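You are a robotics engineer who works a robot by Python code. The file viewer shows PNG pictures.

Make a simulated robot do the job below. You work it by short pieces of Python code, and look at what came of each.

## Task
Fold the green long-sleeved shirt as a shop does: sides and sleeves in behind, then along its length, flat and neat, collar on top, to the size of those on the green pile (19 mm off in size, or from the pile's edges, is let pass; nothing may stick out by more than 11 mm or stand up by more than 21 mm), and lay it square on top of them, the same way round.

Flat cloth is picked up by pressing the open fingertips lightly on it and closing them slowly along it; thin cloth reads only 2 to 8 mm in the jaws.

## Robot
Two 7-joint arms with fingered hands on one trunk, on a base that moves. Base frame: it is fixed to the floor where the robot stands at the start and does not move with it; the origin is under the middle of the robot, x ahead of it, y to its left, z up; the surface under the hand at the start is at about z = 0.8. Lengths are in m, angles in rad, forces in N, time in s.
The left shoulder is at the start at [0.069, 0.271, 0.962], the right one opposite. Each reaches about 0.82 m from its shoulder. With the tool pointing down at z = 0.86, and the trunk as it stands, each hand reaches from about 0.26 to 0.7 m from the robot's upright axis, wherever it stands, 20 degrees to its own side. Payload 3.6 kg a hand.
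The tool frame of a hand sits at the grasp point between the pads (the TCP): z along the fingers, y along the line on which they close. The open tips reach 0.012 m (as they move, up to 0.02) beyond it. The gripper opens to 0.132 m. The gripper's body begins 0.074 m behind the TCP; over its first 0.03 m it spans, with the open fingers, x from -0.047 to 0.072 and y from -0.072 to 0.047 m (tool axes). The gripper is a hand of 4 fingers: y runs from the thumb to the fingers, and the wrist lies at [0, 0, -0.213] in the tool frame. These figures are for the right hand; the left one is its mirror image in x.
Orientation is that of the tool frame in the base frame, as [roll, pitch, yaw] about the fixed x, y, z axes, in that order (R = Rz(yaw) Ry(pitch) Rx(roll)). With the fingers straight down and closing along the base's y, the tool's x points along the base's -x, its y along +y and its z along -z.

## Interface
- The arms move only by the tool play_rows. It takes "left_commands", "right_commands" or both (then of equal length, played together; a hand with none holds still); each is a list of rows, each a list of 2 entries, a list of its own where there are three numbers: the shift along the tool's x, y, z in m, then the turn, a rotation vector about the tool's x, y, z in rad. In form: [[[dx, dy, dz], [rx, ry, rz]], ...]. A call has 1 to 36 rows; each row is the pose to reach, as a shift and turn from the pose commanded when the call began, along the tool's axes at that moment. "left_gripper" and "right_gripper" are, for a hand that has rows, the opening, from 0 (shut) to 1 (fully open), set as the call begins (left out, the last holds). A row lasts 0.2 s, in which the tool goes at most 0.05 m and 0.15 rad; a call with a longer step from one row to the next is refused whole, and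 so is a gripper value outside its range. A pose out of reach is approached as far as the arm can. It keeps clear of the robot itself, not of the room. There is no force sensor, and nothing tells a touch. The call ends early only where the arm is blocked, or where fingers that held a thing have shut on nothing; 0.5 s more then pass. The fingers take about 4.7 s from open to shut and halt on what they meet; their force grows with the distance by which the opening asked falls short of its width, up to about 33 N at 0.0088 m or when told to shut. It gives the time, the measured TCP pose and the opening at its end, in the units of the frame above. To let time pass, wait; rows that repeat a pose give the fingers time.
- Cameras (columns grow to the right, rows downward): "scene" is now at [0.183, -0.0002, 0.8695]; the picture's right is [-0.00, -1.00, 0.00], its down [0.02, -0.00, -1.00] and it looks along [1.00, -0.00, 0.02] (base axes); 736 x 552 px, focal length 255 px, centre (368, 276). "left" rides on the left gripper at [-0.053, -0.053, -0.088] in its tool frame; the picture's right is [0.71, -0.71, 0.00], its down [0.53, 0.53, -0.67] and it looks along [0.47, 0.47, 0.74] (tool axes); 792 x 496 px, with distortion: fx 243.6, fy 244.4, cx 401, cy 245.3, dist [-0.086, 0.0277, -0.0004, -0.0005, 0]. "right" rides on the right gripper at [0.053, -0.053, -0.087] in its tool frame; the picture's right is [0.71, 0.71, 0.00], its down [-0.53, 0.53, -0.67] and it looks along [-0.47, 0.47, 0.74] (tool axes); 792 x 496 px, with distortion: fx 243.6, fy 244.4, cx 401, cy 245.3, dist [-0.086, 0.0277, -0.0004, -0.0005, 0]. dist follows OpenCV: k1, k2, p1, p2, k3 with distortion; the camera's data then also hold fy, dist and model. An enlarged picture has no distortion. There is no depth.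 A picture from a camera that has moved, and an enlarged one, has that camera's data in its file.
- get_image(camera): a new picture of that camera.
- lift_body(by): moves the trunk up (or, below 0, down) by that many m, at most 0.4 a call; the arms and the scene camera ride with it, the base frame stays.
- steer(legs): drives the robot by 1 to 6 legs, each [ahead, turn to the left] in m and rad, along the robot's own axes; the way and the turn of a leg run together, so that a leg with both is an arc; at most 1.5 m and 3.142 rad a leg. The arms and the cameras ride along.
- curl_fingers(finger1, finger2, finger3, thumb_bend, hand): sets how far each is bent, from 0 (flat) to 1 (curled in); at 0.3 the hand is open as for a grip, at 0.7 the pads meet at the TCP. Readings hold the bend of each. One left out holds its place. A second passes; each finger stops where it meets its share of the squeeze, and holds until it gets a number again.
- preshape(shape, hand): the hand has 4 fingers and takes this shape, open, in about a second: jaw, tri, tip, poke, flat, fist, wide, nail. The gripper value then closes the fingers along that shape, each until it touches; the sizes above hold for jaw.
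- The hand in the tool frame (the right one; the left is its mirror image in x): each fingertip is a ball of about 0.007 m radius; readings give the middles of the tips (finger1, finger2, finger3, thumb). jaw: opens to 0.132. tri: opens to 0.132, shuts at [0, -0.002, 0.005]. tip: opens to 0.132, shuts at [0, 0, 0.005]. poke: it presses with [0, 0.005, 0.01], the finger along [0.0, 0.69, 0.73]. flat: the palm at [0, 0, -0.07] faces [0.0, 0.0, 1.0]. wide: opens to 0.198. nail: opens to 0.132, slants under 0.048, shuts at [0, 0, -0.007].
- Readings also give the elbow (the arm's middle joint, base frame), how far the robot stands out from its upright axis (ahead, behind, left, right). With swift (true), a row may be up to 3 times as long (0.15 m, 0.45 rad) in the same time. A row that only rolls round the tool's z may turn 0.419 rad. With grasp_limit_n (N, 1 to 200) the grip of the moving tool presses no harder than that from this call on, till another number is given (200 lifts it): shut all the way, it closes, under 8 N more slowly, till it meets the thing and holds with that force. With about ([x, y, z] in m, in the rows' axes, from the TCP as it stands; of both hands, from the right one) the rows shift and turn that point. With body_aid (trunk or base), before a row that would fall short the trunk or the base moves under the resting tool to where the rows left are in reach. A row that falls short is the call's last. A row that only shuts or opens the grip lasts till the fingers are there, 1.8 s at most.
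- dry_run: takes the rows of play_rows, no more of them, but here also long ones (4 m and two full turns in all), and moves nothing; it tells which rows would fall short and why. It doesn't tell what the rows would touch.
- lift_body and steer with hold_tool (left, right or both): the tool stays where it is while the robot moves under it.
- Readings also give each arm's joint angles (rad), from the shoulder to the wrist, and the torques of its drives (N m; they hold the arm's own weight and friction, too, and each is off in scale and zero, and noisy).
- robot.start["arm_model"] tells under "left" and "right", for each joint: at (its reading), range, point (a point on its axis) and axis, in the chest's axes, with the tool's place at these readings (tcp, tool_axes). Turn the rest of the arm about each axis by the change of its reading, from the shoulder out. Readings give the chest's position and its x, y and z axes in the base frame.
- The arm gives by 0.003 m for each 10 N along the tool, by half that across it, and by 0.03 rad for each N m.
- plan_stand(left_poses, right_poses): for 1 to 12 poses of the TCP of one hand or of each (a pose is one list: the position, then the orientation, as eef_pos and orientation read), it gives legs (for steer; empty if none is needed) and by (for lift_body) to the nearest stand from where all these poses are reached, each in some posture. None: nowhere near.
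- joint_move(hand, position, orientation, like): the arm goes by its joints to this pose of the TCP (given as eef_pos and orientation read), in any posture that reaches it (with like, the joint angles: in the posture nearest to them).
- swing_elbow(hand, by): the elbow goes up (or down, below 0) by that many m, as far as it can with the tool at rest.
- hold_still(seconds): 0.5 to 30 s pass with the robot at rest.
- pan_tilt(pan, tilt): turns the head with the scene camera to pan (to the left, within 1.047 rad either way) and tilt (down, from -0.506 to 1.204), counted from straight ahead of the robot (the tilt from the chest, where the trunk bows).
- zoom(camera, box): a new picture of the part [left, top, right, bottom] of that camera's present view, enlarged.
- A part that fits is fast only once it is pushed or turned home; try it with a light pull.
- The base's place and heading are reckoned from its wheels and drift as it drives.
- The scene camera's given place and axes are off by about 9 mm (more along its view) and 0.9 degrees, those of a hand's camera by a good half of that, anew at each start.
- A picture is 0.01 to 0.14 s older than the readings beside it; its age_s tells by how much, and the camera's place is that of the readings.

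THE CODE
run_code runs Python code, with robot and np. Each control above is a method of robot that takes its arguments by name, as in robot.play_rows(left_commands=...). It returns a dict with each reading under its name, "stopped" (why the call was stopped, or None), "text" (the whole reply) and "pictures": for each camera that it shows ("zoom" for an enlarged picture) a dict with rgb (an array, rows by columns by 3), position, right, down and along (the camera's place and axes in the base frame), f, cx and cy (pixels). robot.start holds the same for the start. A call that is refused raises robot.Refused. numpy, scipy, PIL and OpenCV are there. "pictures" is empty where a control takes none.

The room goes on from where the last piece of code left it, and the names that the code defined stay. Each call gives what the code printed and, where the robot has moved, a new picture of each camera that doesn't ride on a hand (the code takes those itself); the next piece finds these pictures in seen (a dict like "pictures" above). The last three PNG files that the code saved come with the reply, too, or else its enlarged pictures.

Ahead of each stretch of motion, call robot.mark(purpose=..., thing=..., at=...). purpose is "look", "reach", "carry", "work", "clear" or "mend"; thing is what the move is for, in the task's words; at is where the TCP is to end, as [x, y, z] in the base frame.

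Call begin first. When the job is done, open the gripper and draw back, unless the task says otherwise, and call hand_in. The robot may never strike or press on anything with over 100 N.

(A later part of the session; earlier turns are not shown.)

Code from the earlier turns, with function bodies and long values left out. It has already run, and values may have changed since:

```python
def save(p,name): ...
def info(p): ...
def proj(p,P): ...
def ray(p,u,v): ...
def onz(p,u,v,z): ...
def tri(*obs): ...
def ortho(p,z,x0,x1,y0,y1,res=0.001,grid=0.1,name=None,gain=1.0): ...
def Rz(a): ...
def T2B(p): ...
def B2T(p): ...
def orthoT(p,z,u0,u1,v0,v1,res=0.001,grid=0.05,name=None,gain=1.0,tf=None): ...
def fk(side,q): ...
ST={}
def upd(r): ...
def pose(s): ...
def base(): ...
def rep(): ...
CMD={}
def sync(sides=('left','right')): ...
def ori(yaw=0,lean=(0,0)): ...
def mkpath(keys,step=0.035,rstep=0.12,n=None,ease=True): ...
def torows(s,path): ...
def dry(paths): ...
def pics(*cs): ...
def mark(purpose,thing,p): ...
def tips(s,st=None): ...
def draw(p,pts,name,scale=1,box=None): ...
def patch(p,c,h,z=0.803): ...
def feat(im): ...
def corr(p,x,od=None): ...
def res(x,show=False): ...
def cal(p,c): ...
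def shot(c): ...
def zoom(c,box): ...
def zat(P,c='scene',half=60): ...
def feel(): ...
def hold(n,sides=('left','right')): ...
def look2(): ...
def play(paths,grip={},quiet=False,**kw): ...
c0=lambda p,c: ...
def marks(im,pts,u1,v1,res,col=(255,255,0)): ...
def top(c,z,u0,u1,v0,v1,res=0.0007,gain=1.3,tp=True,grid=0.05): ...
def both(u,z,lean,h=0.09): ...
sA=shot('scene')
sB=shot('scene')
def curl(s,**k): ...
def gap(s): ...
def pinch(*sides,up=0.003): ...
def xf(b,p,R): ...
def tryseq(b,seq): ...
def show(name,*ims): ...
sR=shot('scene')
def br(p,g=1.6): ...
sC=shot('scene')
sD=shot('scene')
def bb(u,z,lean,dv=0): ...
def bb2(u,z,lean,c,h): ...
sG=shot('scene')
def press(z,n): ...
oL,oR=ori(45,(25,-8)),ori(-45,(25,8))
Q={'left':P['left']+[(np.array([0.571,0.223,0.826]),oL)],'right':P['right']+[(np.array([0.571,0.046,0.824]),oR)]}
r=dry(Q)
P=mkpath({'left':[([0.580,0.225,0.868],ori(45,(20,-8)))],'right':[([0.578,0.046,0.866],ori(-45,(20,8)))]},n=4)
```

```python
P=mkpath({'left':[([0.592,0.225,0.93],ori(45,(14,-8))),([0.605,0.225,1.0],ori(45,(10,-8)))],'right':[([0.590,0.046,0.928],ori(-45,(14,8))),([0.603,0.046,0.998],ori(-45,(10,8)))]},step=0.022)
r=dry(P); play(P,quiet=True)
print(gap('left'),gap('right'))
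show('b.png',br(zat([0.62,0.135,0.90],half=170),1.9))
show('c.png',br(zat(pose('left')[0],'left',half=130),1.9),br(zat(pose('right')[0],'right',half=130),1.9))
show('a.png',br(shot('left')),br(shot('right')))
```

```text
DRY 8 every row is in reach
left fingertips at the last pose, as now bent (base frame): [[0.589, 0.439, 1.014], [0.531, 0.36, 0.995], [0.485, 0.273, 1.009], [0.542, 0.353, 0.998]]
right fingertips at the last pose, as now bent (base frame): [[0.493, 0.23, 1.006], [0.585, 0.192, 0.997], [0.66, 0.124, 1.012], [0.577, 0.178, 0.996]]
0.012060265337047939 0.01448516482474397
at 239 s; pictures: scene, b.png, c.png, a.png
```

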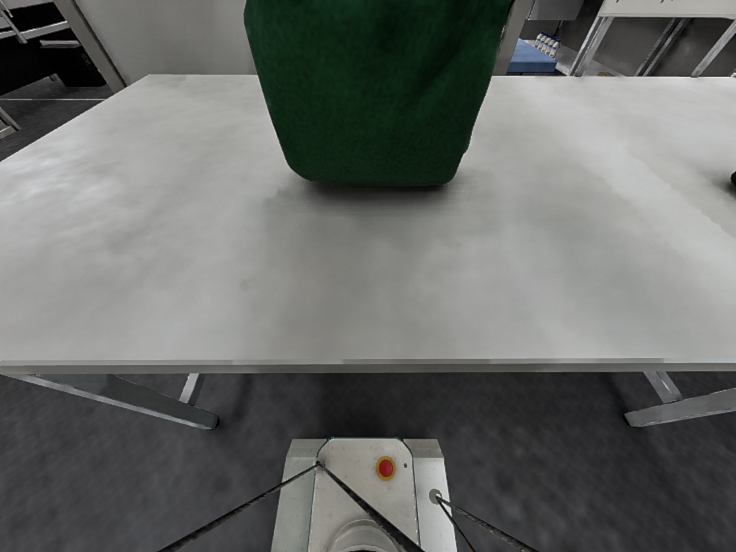

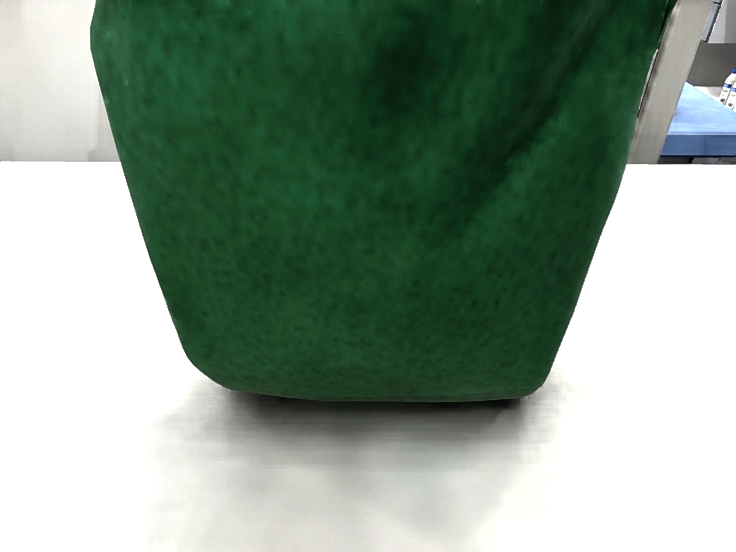

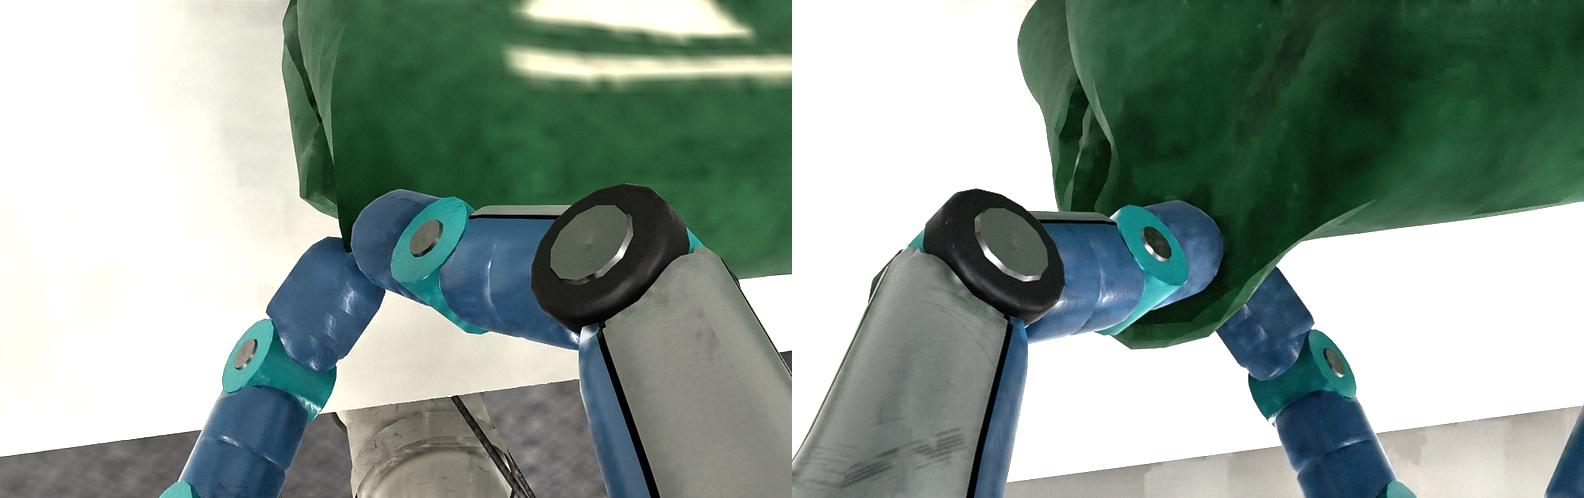

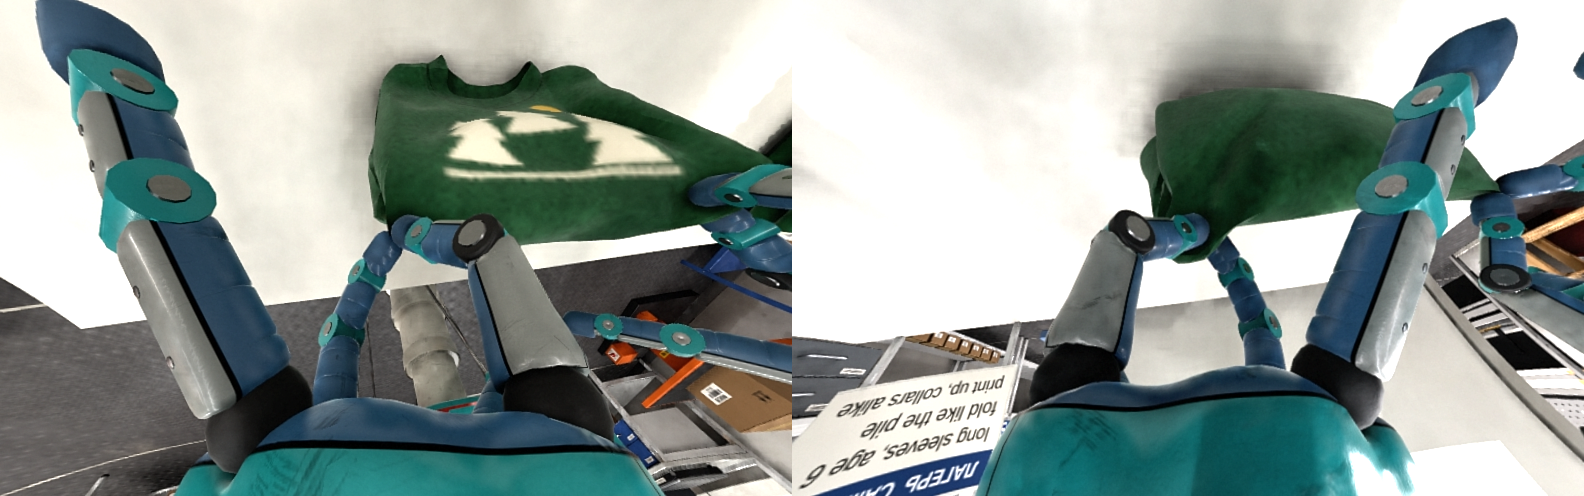

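```python
P=mkpath({'left':[([0.612,0.225,1.085],ori(45,(10,-8)))],'right':[([0.610,0.046,1.083],ori(-45,(10,8)))]},step=0.02)
r=dry(P); play(P,quiet=True)
r=upd(robot.lift_body(by=0.09)); print([l for l in r['text'].split('\n') if ':' not in l[:32]]); sync(); rep()
show('a.png',br(shot('left')),br(shot('right')))
b=base()
def plan_end(bs):
    seq={'left':[([0.645,-0.57,1.15],ori(-45,(-4,-30))),([0.645,-0.48,1.0],ori(-45,(-6,-28))),([0.645,-0.377,0.905],ori(-45,(-8,-25)))],'right':[([0.467,-0.57,1.15],ori(-135,(4,-30))),([0.467,-0.48,1.0],ori(-135,(6,-28))),([0.467,-0.377,0.905],ori(-135,(8,-25)))]}
    return tryseq(bs,seq)
for bs in ([0.22,-0.10,-45],[0.22,-0.13,-45],[0.22,-0.07,-50],[0.22,-0.12,-35],[0.19,-0.12,-45]):
    print(bs,plan_end([bs[0],bs[1],np.radians(bs[2])])[:400])
```

```text
DRY 6 every row is in reach
left fingertips at the last pose, as now bent (base frame): [[0.596, 0.441, 1.099], [0.538, 0.362, 1.08], [0.492, 0.274, 1.094], [0.548, 0.355, 1.083]]
right fingertips at the last pose, as now bent (base frame): [[0.5, 0.231, 1.091], [0.592, 0.192, 1.082], [0.666, 0.126, 1.097], [0.583, 0.179, 1.081]]
[]
t 242.7 stopped None base [0.1613 0.1396 0.0174] chest z 1.2395
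  left [0.6131 0.2247 1.1737] z [ 0.17 -0.14 -0.97] y [-0.69  0.69 -0.22] w 0.0842 q [1.635, 0.771, -1.105, 1.742, -1.48, 1.571, 0.531]
  right [0.6113 0.0461 1.1718] z [ 0.18  0.14 -0.97] y [0.69 0.69 0.22] w 0.0842 q [1.433, 0.702, -0.824, 1.796, 1.499, -1.803, 0.571]
[0.22, -0.1, -45] every row is in reach
[0.22, -0.13, -45] every row is in reach
[0.22, -0.07, -50] every row is in reach
[0.22, -0.12, -35] left hand would fall short: row 1 (row 1: the arm would meet the robot's body; short by 0.006 m and 0.017 rad; another posture of the arm reaches the last pose; with body_aid the robot looks for a place from which the rows are in reach)
[0.19, -0.12, -45] every row is in reach
at 243 s; pictures: scene, a.png
```

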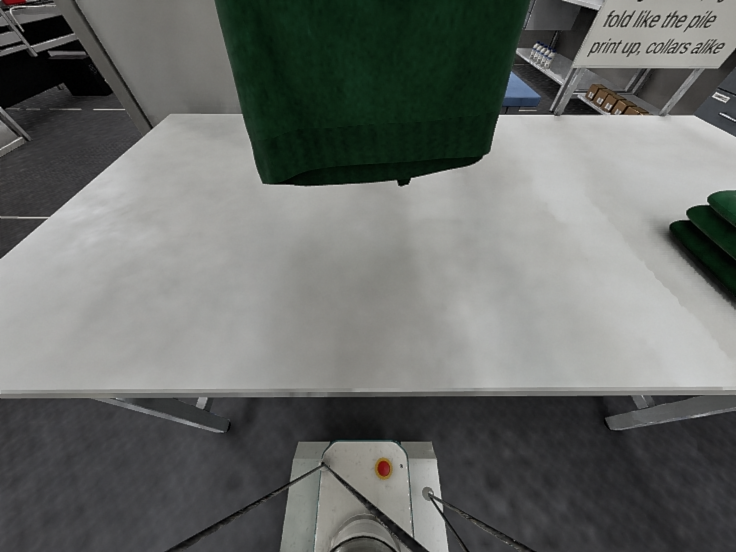

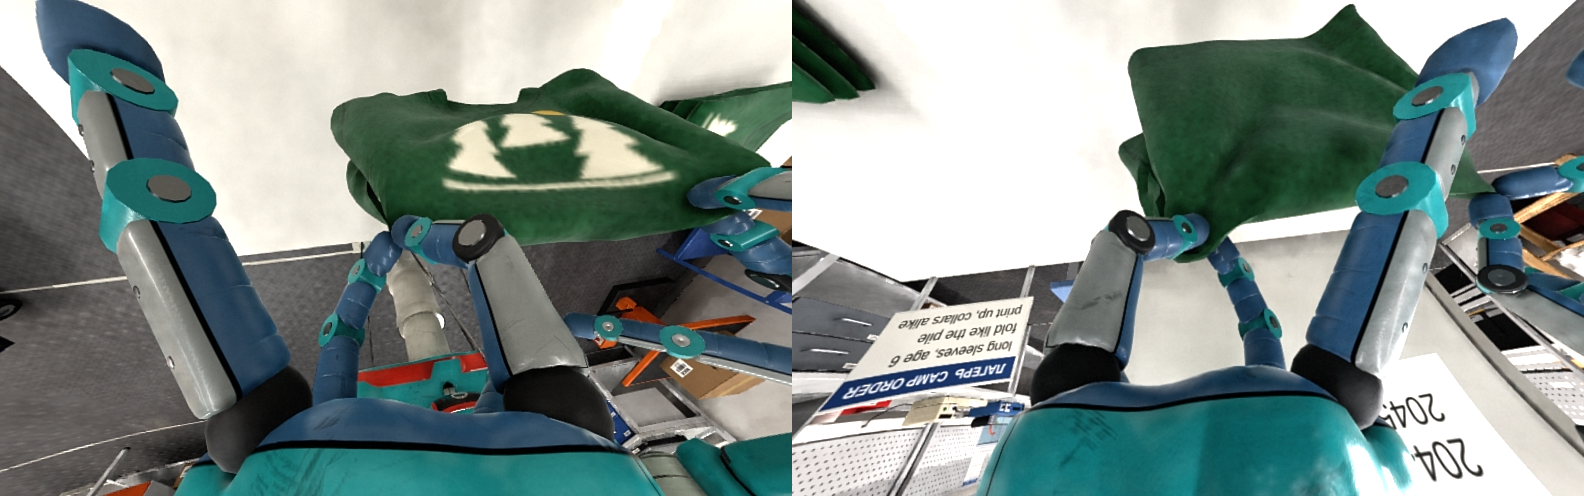

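```python
rep()
print(base())
```

```text
t 242.7 stopped None base [0.1613 0.1396 0.0174] chest z 1.2395
  left [0.6131 0.2247 1.1737] z [ 0.17 -0.14 -0.97] y [-0.69  0.69 -0.22] w 0.0842 q [1.635, 0.771, -1.105, 1.742, -1.48, 1.571, 0.531]
  right [0.6113 0.0461 1.1718] z [ 0.18  0.14 -0.97] y [0.69 0.69 0.22] w 0.0842 q [1.433, 0.702, -0.824, 1.796, 1.499, -1.803, 0.571]
[0.1613 0.1396 0.0174]
at 243 s; pictures: none, as the robot has not moved
```

```python
s=shot('scene'); l=shot('left'); r=shot('right')
show('a.png',s); show('b.png',br(l,1.2),br(r,1.2))
print({k:v for k,v in ST.items() if 'finger' not in k})
```

```text
{'stopped': None, 'time': 242.7, 'left_eef_pos': [0.5473, 0.3562, 1.1737], 'left_orientation': [-2.918, 0.017, -2.128], 'left_grip_width': 0.0842, 'left_shape': 'fingers', 'left_bend': [0.0, 0.69, 0.01, 0.72], 'left_joint angles': [1.635, 0.771, -1.105, 1.742, -1.48, 1.571, 0.531], 'left_joint torques': [13.84, 4.03, 6.25, -0.96, -0.13, -0.07, 0.0], 'left_elbow': [0.3509, 0.6159, 1.325], 'right_eef_pos': [0.5855, 0.1817, 1.1718], 'right_orientation': [2.915, 0.023, 2.578], 'right_grip_width': 0.0842, 'right_shape': 'fingers', 'right_bend': [0.0, 0.67, 0.0, 0.71], 'right_joint angles': [1.433, 0.702, -0.824, 1.796, 1.499, -1.803, 0.571], 'right_joint torques': [18.41, 4.15, 4.34, -0.29, 0.02, 0.31, 0.27], 'right_elbow': [0.5412, -0.1209, 1.2651], 'trunk travel left (down, up)': [-0.516, 0.159], 'robot x, y, heading': [0.126, 0.1722, 0.243], 'stands out': [0.55, 0.26, 0.44, 0.45], 'chest position': [0.1246, 0.1681, 1.2395], 'chest axes': [[0.9703, 0.2416, -0.009], [-0.2416, 0.9704, 0.0], [0.0087, 0.0022, 1.0]], 'head pan, tilt': [-0.002, 0.92], 'arm_model': {'left': {'at': [2.91819, 1.41441, -2.01935, 1.56172, -0.77859, 2.01498, -0.87598], 'range':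 [[-1.15192, 2.96706], [-0.40143, 2.56563], [-2.56563, 2.56563], [0.03491, 2.51327], [-2.86234, 2.86234], [-2.00713, 2.00713], [-3.00197, 3.00197]], 'point': [[0.0189, 0.2145, 0.0014], [0.0233, 0.2708, 0.0393], [0.0324, 0.3392, 0.1026], [0.0711, 0.4817, 0.2661], [0.1293, 0.45, 0.3365], [0.2473, 0.3369, 0.4444], [0.2575, 0.3369, 0.3903]], 'axis': [[0.0003, -0.9553, -0.2956], [-0.9753, -0.0655, 0.2108], [-0.097, -0.7305, -0.676], [0.7929, 0.3538, -0.4962], [-0.6025, 0.5774, -0.551], [0.6287, 0.7686, 0.118], [-0.185, 0.0005, 0.9827]], 'slides': [False, False, False, False, False, False, False], 'tcp': [0.2867, 0.3368, 0.2351], 'tool_axes': [[-0.9827, -0.0007, -0.185], [-0.0006, 1.0, -0.0006], [0.185, -0.0005, -0.9827]]}, 'right': {'at': [2.71695, 0.39444, -2.02423, 0.68173, 2.70509, -1.92265, -0.7861], 'range': [[-1.15192, 2.96706], [-0.40143, 2.56563], [-2.56563, 2.56563], [0.03491, 2.51327], [-2.86234, 2.86234], [-2.00713, 2.00713], [-3.00197, 3.00197]], 'point': [[0.0189, -0.2146, 0.0014], [0.0272, -0.2713, 0.0381], [0.0655, -0.2546, 0.1218], [0.1676, -0.1917, 0.3067], [0.2198, -0.1465, 0.3743], [0.3356, -0.0177, 0.4656], [0.3456, -0.0172, 0.4115]], 'axis': [[-0.0003, -0.9554, 0.2955], [0.9115, -0.1217, -0.3928], [0.4094, 0.178, 0.8948], [-0.8023, 0.5372, 0.2602], [0.5916, 0.6577, 0.4663], [0.6936, -0.7101, 0.1216], [0.182, 0.0094, -0.9833]], 'slides': [False, False, False, False, False, False, False], 'tcp': [0.3744, -0.0157, 0.2563], 'tool_axes': [[-0.9833, 0.0035, -0.1819], [0.0018, 1.0, 0.0099], [0.182, 0.0094, -0.9833]]}}, "left joints allow a turn about the tool's z of": [3.491, -2.443], "right joints allow a turn about the tool's z of": [2.443, -3.491]}
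at 246 s; pictures: a.png, b.png
```

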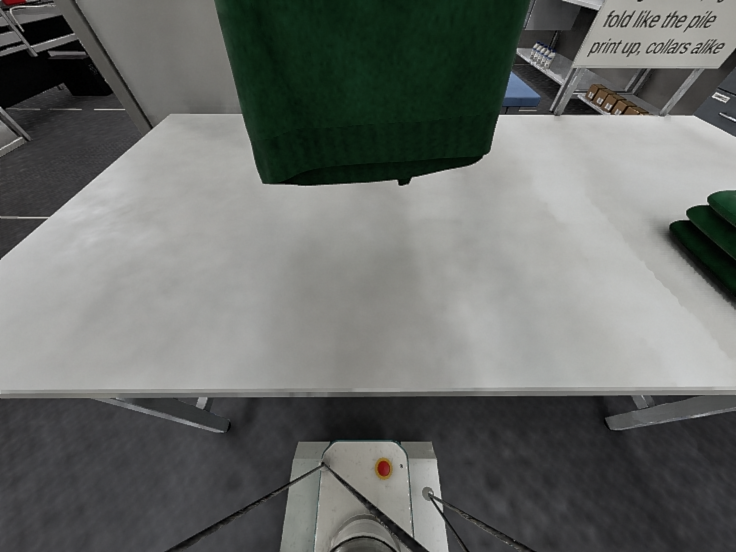

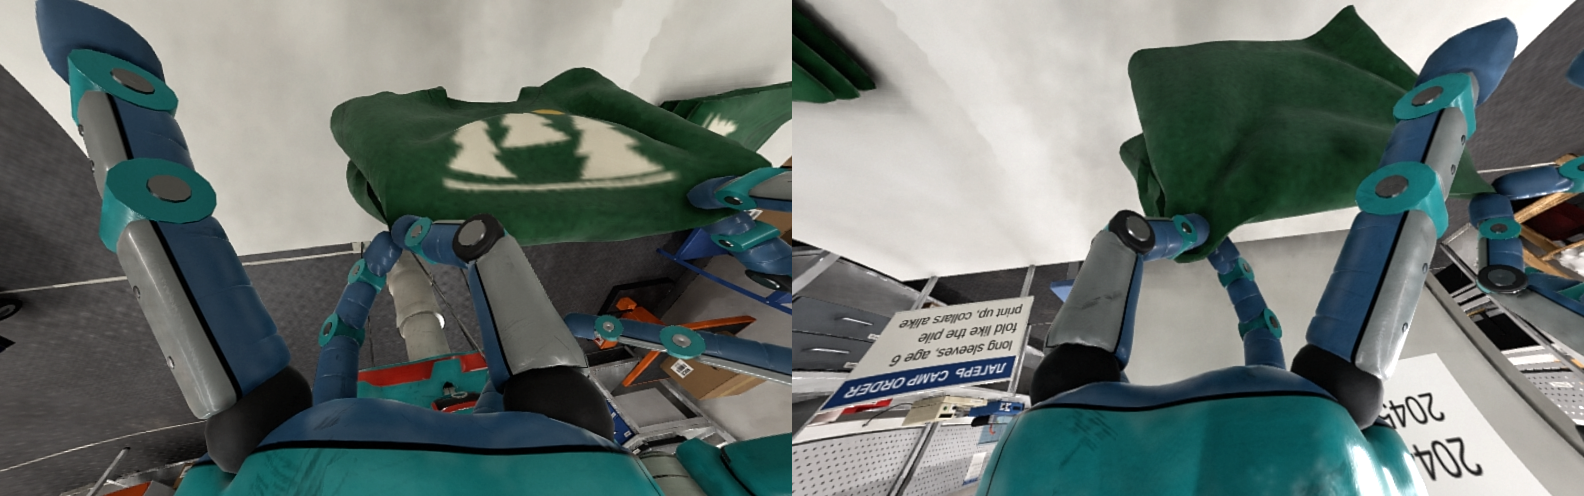

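```python
l2=shot('left'); r2=shot('right'); s2=shot('scene')
import cv2
for a,b,nm in((l,l2,'l'),(r,r2,'r'),(s,s2,'s')):
    ga=cv2.cvtColor(a['rgb'],cv2.COLOR_RGB2GRAY); gb=cv2.cvtColor(b['rgb'],cv2.COLOR_RGB2GRAY)
    fl=cv2.calcOpticalFlowFarneback(ga,gb,None,0.5,3,21,3,5,1.2,0)
    rgb=a['rgb'].astype(int); m=(rgb[...,1]>rgb[...,0]+15)&(rgb[...,1]>rgb[...,2]+8)
    print(nm,np.median(fl[m],0).round(2),np.percentile(np.linalg.norm(fl[m],axis=1),[50,90]).round(2))
seq={'left':[((0.645,-0.57,1.15),ori(-45,(-4,-30))),((0.645,-0.48,1.0),ori(-45,(-6,-28))),((0.645,-0.377,0.905),ori(-45,(-8,-25)))],
     'right':[((0.467,-0.57,1.15),ori(-135,(4,-30))),((0.467,-0.48,1.0),ori(-135,(6,-28))),((0.467,-0.377,0.905),ori(-135,(8,-25)))]}
for b in ([0.25,-0.08,-60],[0.25,-0.10,-55],[0.24,-0.14,-45],[0.25,-0.14,-55],[0.25,-0.12,-65]):
    print(b,tryseq([b[0],b[1],np.radians(b[2])],seq))
```

```text
l [-0. -0.] [0.05 0.13]
r [-0.  0.] [0.04 0.12]
s [-0. -0.] [0.03 0.07]
[0.25, -0.08, -60] every row is in reach
[0.25, -0.1, -55] every row is in reach
[0.24, -0.14, -45] every row is in reach
[0.25, -0.14, -55] every row is in reach
[0.25, -0.12, -65] every row is in reach
at 246 s; pictures: scene
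```

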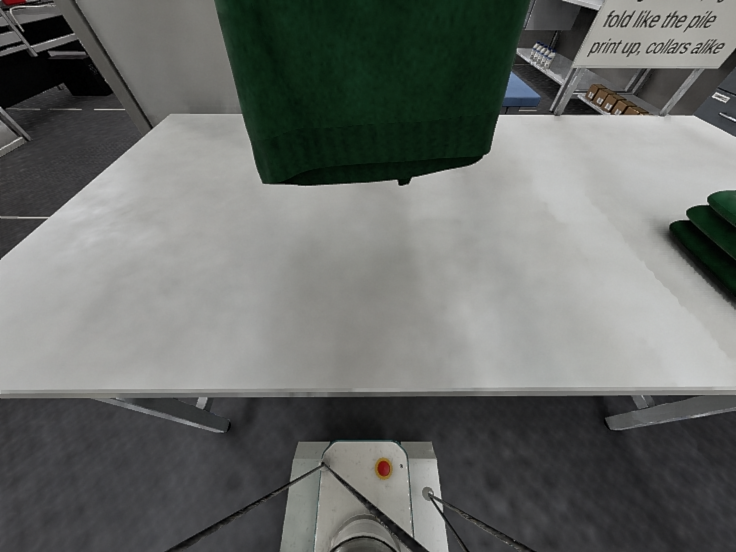

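```python
P0=robot.start['pictures']
print(P0.keys())
show('a.png',P0['scene'])
if 'right' in P0: show('b.png',P0['left'],P0['right'])
```

```text
dict_keys(['scene', 'right', 'left'])
at 246 s; pictures: a.png, b.png
```

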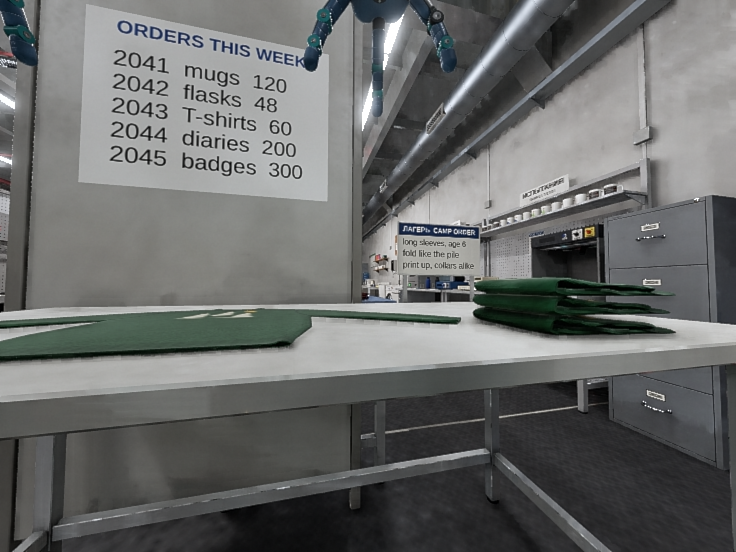

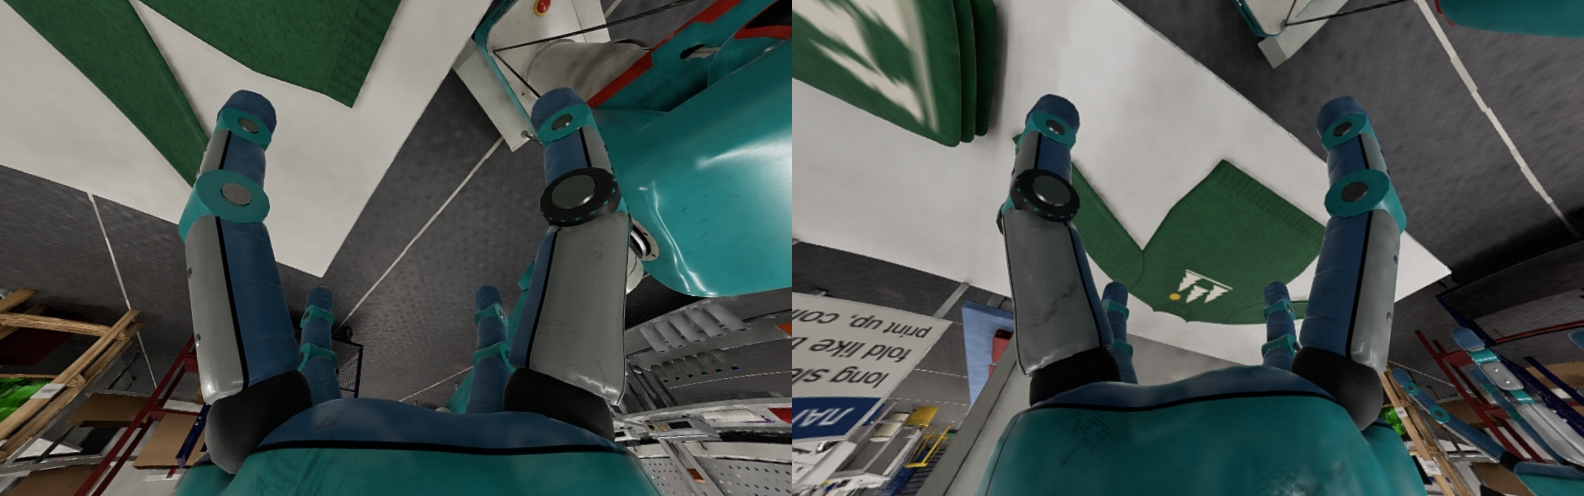

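```python
mark('carry','folded green shirt',(0.50,-0.49,1.173))
r_=upd(robot.steer(legs=[[0,np.radians(-79)],[0.19,0],[0.09,np.radians(24)]]))
print(r_['stopped']); sync(); rep()
print(gap('left'),gap('right'))
s=shot('scene'); l=shot('left'); r=shot('right')
show('b.png',br(l,1.2),br(r,1.2))
```

```text
None
t 252.4 stopped None base [ 0.2475 -0.1133 -0.9536] chest z 1.2396
  left [ 0.5798 -0.4388  1.1754] z [-0.02 -0.22 -0.98] y [ 0.18  0.96 -0.22] w 0.0842 q [1.641, 0.768, -1.105, 1.738, -1.478, 1.574, 0.527]
  right [ 0.4308 -0.5386  1.1734] z [ 0.21 -0.06 -0.97] y [ 0.96 -0.18  0.22] w 0.0842 q [1.433, 0.705, -0.822, 1.796, 1.504, -1.806, 0.569]
0.011536897329871667 0.013026511428621249
at 252 s; pictures: scene, b.png
```

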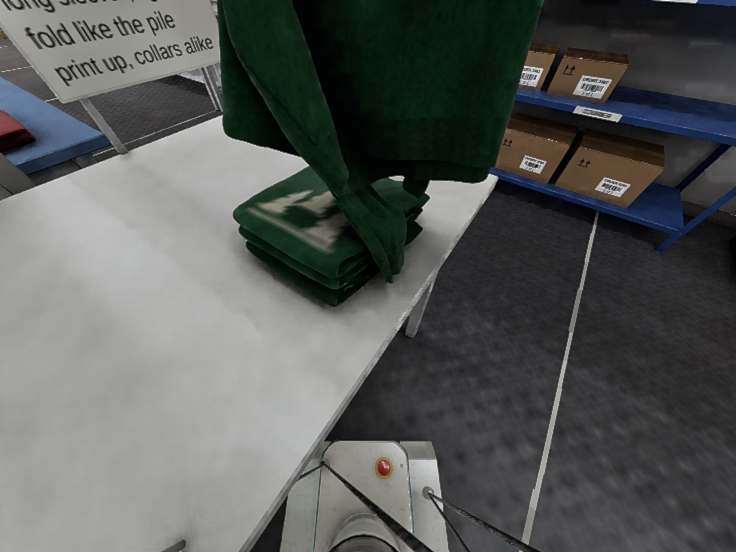

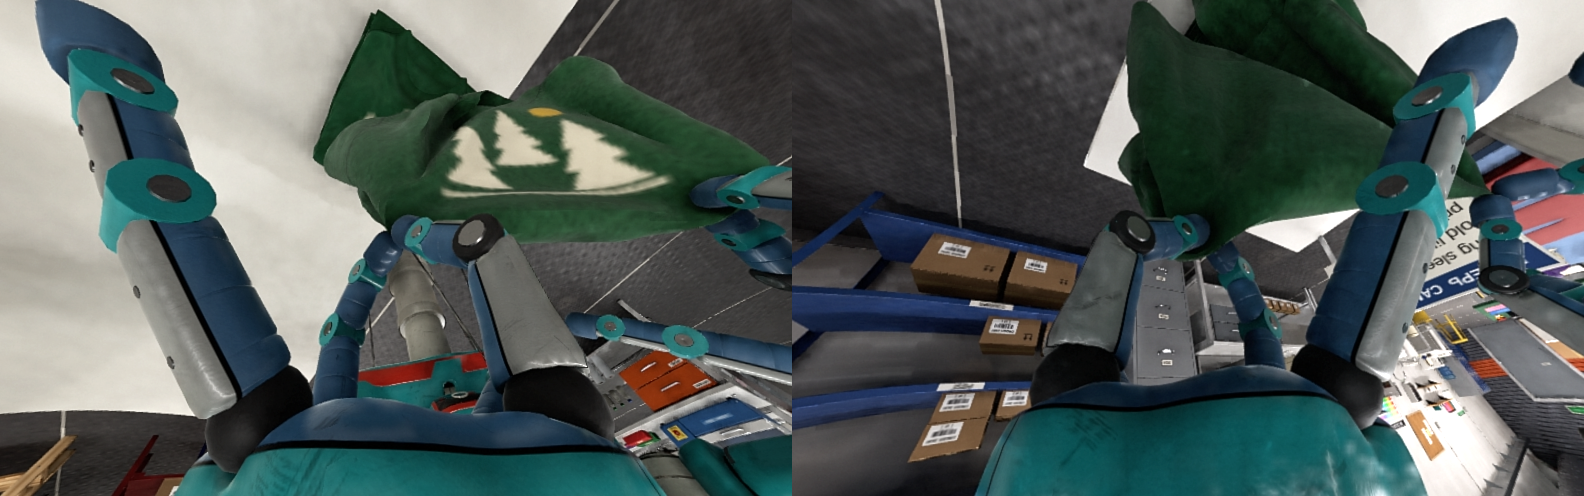

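```python
z1=zoom('scene',[180,0,580,300]); z2=zoom('scene',[310,150,470,290])
show('a.png',br(z1,2.2),br(z2,2.4))
zl=zoom('left',[280,0,792,320]); zr=zoom('right',[280,0,792,320])
show('b.png',br(zl,1.5),br(zr,2.0))
s2=shot('scene'); print(np.abs(s2['rgb'].astype(int)-s['rgb']).mean())
```

```text
1.767917388678849
at 255 s; pictures: a.png, b.png
```

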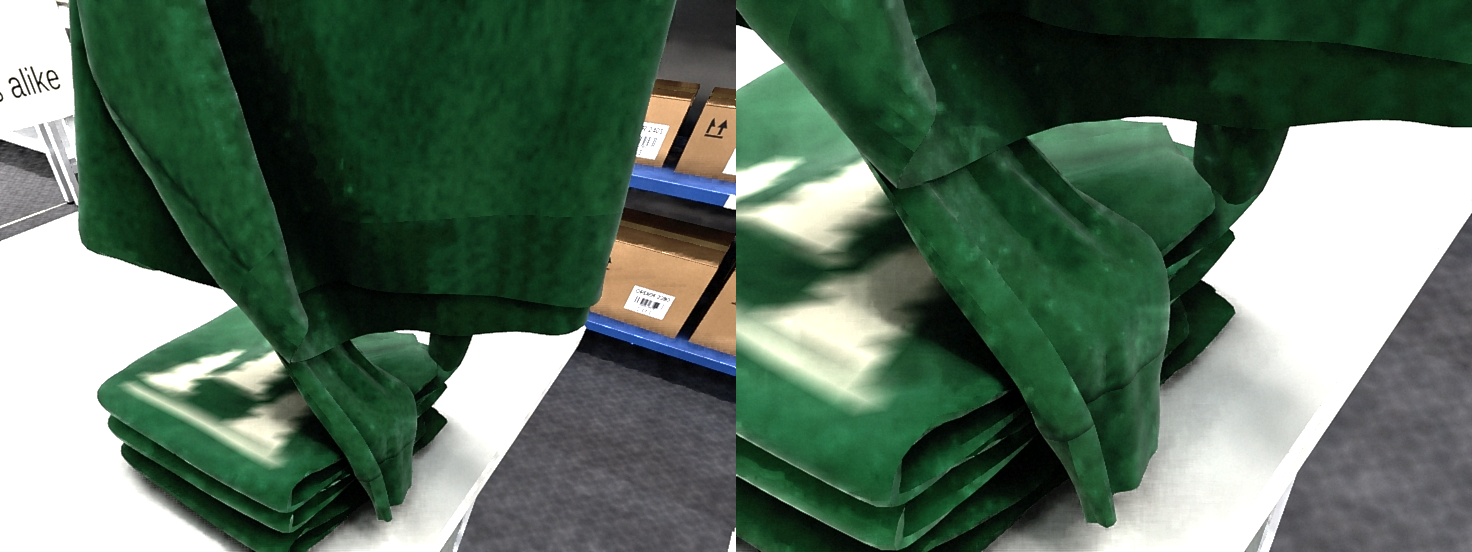

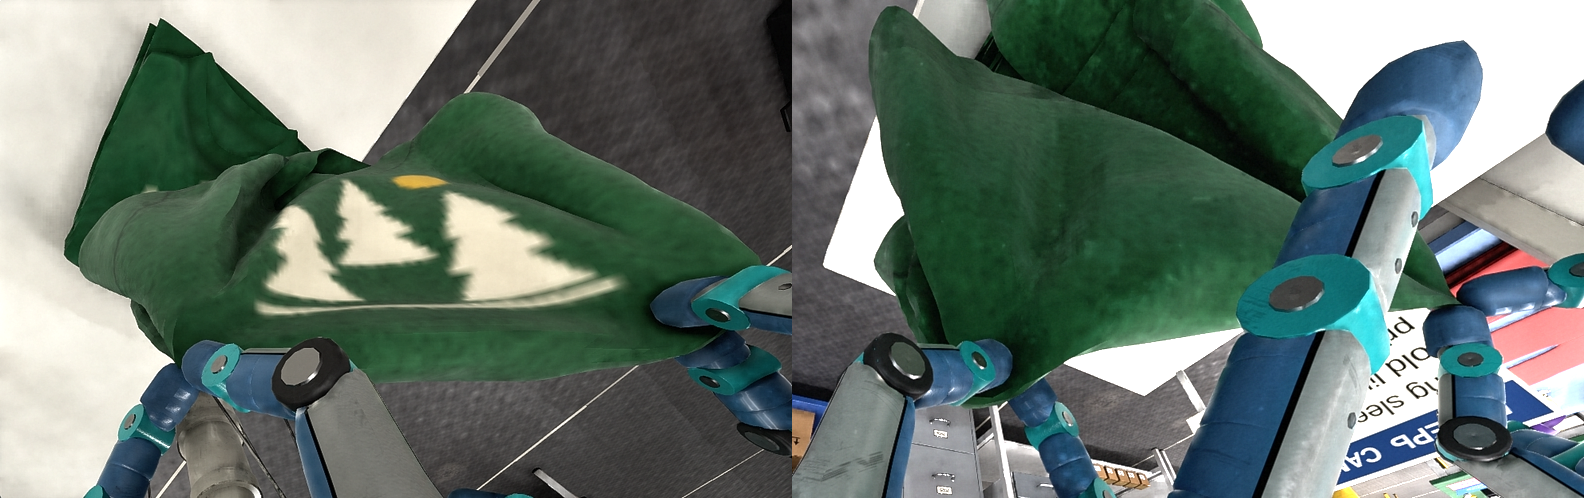

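```python
import time
g=globals()
show('a.png',br(sA,1.6),br(sB,1.6))
show('b.png',br(sC,1.6),br(sD,1.6))
show('c.png',br(sR,1.6),br(sG,1.6))
for nm in 'S0 sA sB sR sC sD sG s0 s1 s3'.split(): print(nm,B2T(g[nm]['position']) if isinstance(globals()[nm],dict) and False else B2T(globals()[nm]['position']))
```

```text
S0 [ 0.1833 -0.0443  0.873 ]
sA [0.387  0.1343 1.1037]
sB [0.3692 0.1343 1.077 ]
sR [0.4114 0.0646 0.9964]
sC [0.4121 0.0644 0.9963]
sD [0.2368 0.1336 0.9963]
sG [0.4131 0.1372 0.997 ]
s0 [ 0.1783 -0.0411  0.8695]
s1 [ 0.1687 -0.0388  1.1102]
s3 [0.3633 0.1395 1.1094]
at 255 s; pictures: a.png, b.png, c.png
```

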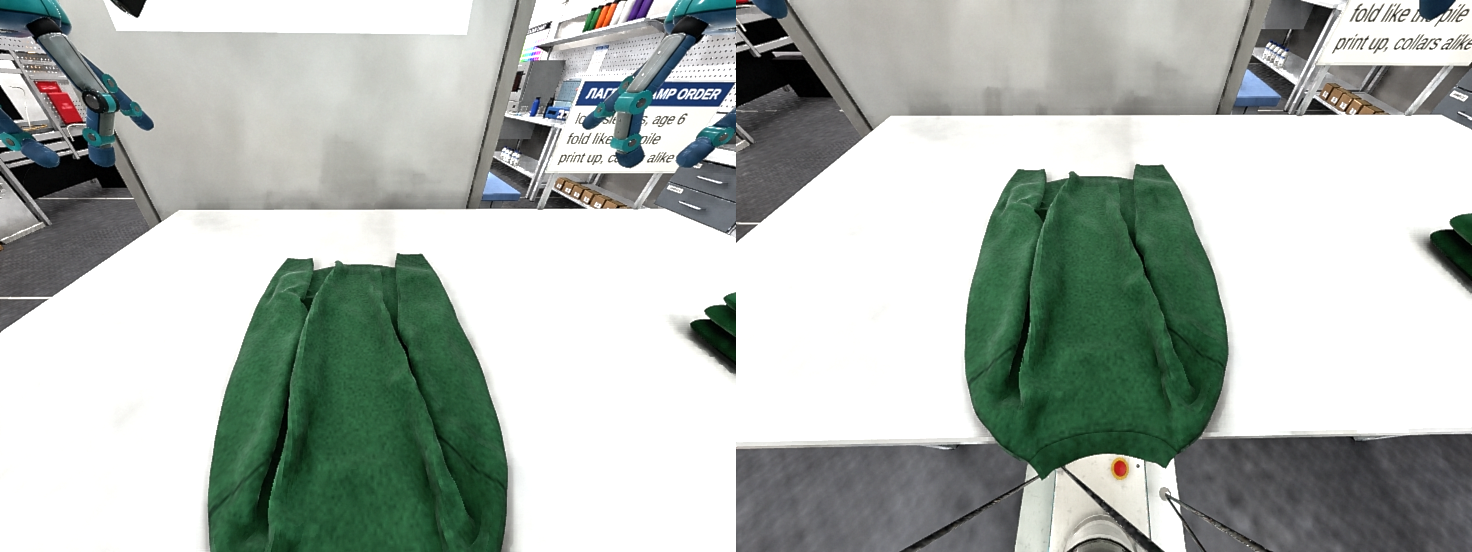

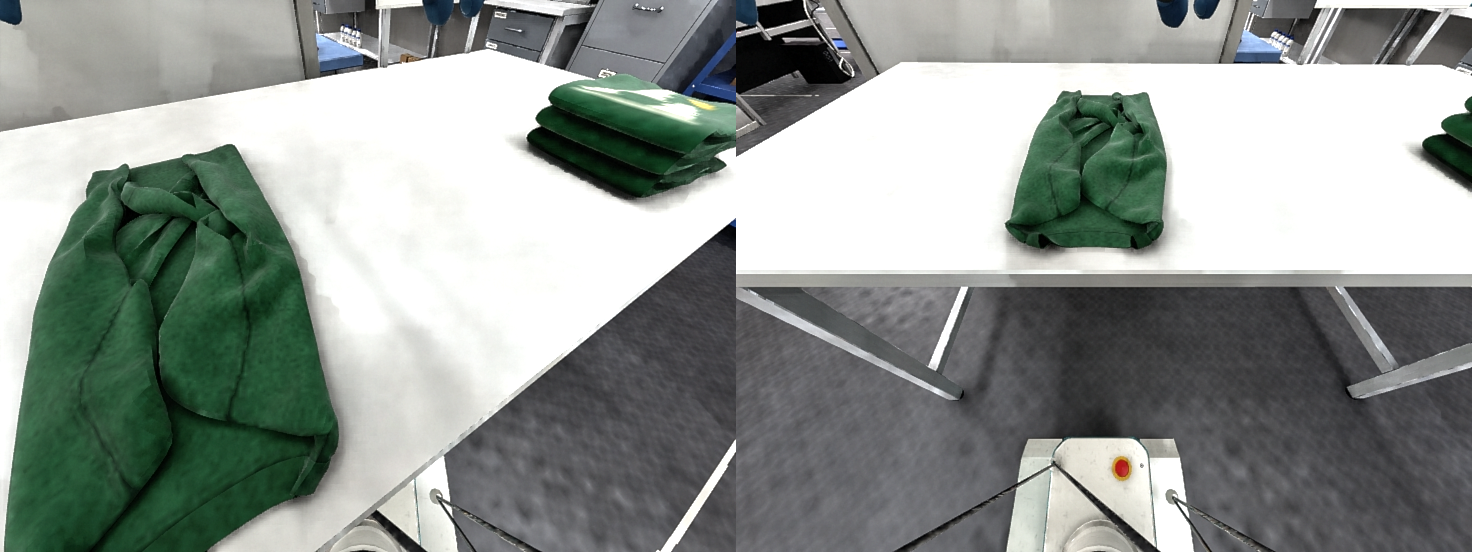

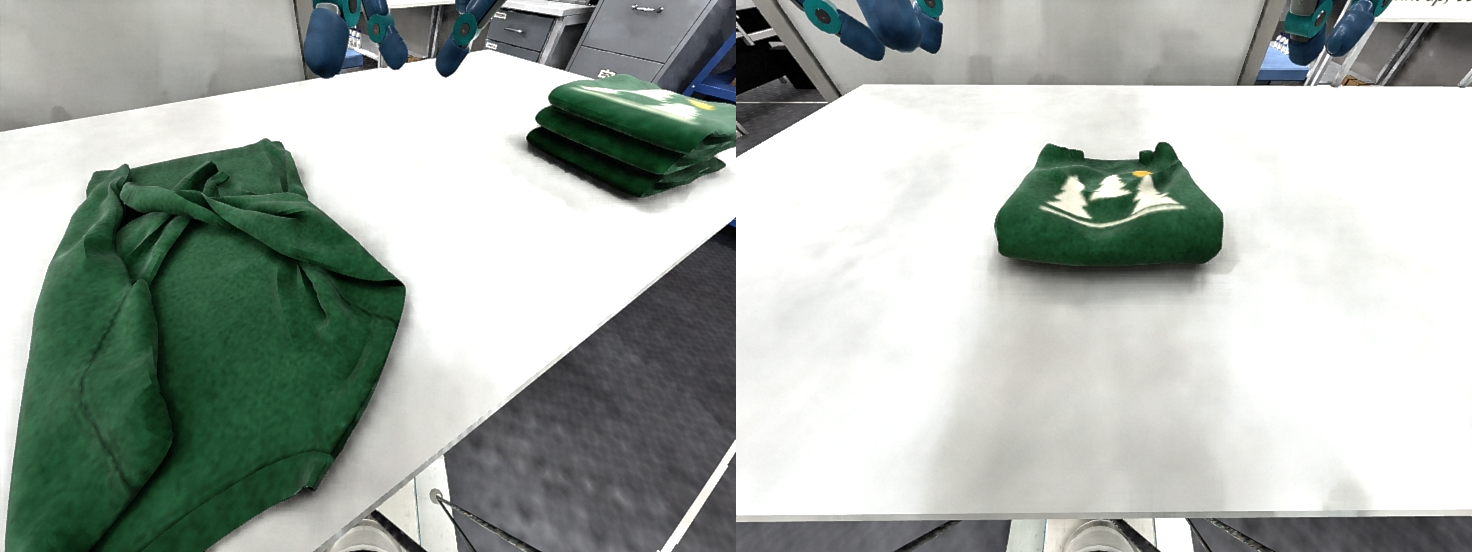

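```python
mark('look','folded green shirt',CMD['right'][0])
upd(robot.pan_tilt(pan=0,tilt=0.5))
s=shot('scene')
z1=zoom('scene',[150,30,600,430]); 
show('a.png',br(z1,2.2))
print(B2T(s['position']))
```

```text
[ 0.3563 -0.2687  1.1346]
at 257 s; pictures: scene, a.png
```

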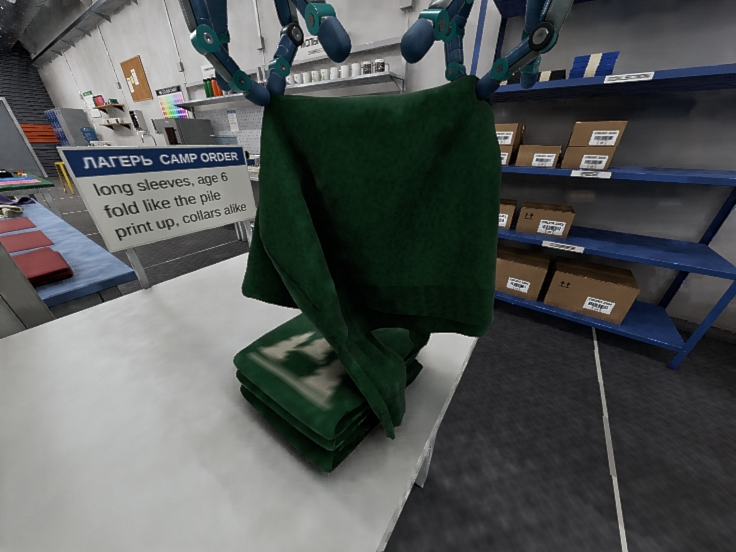

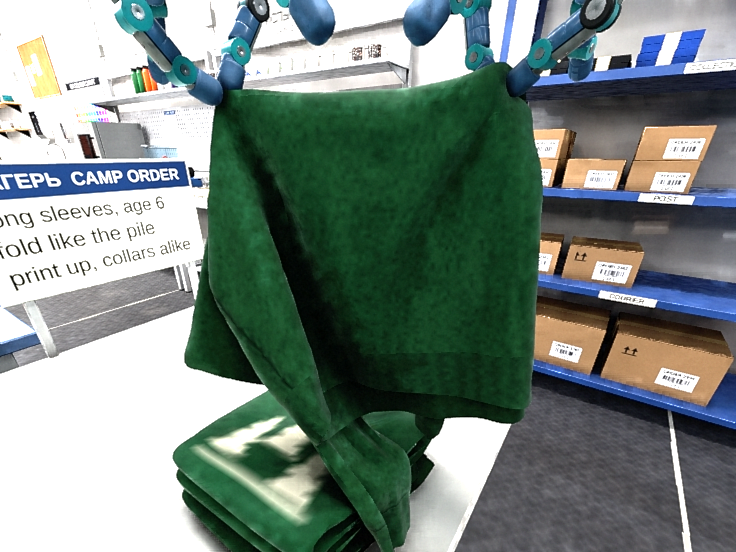

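```python
pl,Rl=CMD['left']; pr,Rr=CMD['right']
d=np.array([0.005,0.03,0.16])
P=mkpath({'left':[(pl+d,Rl)],'right':[(pr+d,Rr)]},step=0.018)
r_=dry(P)
if 'every row' in r_['text']:
    mark('mend','folded green shirt',pr+d)
    play(P)
    print(gap('left'),gap('right'))
    s=shot('scene'); l=shot('left'); r=shot('right')
    show('a.png',br(s,2.0)); show('b.png',br(l,1.3),br(r,1.5))
```

```text
DRY 11 every row is in reach
left fingertips at the last pose, as now bent (base frame): [[0.759, -0.261, 1.349], [0.661, -0.259, 1.33], [0.563, -0.269, 1.345], [0.662, -0.27, 1.334]]
right fingertips at the last pose, as now bent (base frame): [[0.532, -0.3, 1.341], [0.552, -0.398, 1.332], [0.54, -0.497, 1.347], [0.538, -0.399, 1.332]]
t 259.1 stopped None base [ 0.2475 -0.1133 -0.9536] chest z 1.2394
  left [ 0.5849 -0.4086  1.3354] z [-0.02 -0.22 -0.98] y [ 0.18  0.96 -0.22] w 0.0842 q [1.941, 0.833, -1.04, 1.517, -1.213, 1.794, 0.424]
  right [ 0.4359 -0.5084  1.3335] z [ 0.21 -0.06 -0.97] y [ 0.96 -0.18  0.22] w 0.0842 q [1.967, 0.777, -1.052, 1.51, 1.918, -1.78, 0.511]
0.011536897329871667 0.013026511428621249
at 259 s; pictures: scene, a.png, b.png
```

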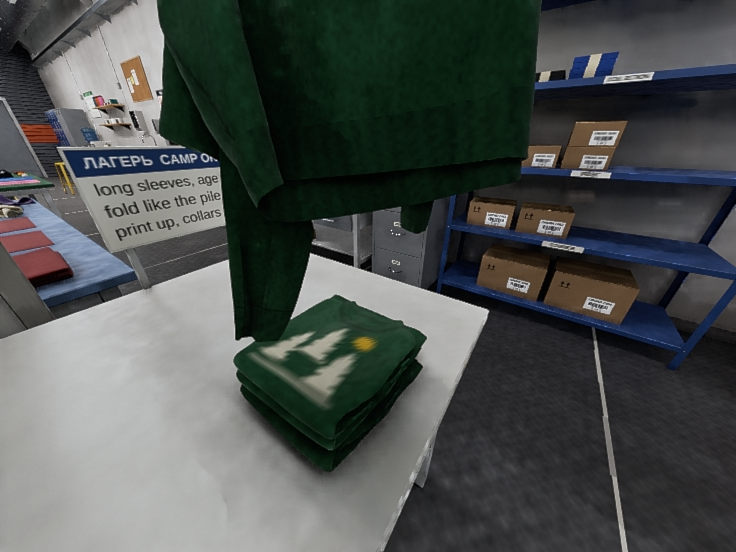

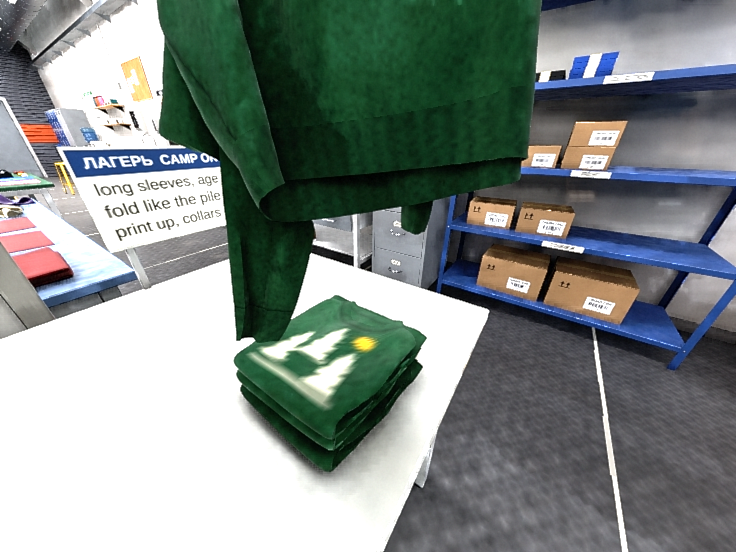

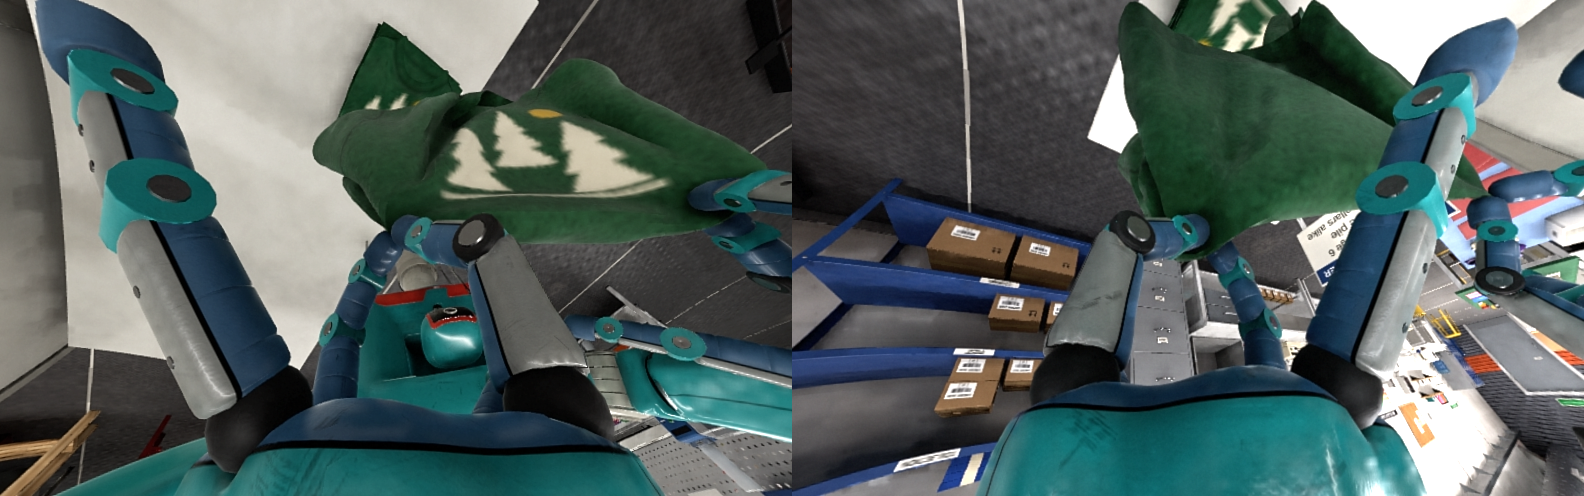

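```python
sM=shot('scene')
z1=zoom('scene',[140,0,380,200]); z2=zoom('scene',[190,150,450,350])
show('a.png',br(z1,2.6),br(z2,2.6))
zP=zoom('scene',[200,280,480,490])
ZP2=zP
show('b.png',br(zP,1.8),orthoT(zP,0.882,0.40,0.72,-0.66,-0.30,0.0005,gain=1.6))
show('c.png',orthoT(sM,0.80,0.3,1.2,-0.9,0.1,0.0012,gain=1.0))
```

```text
at 262 s; pictures: a.png, b.png, c.png
```

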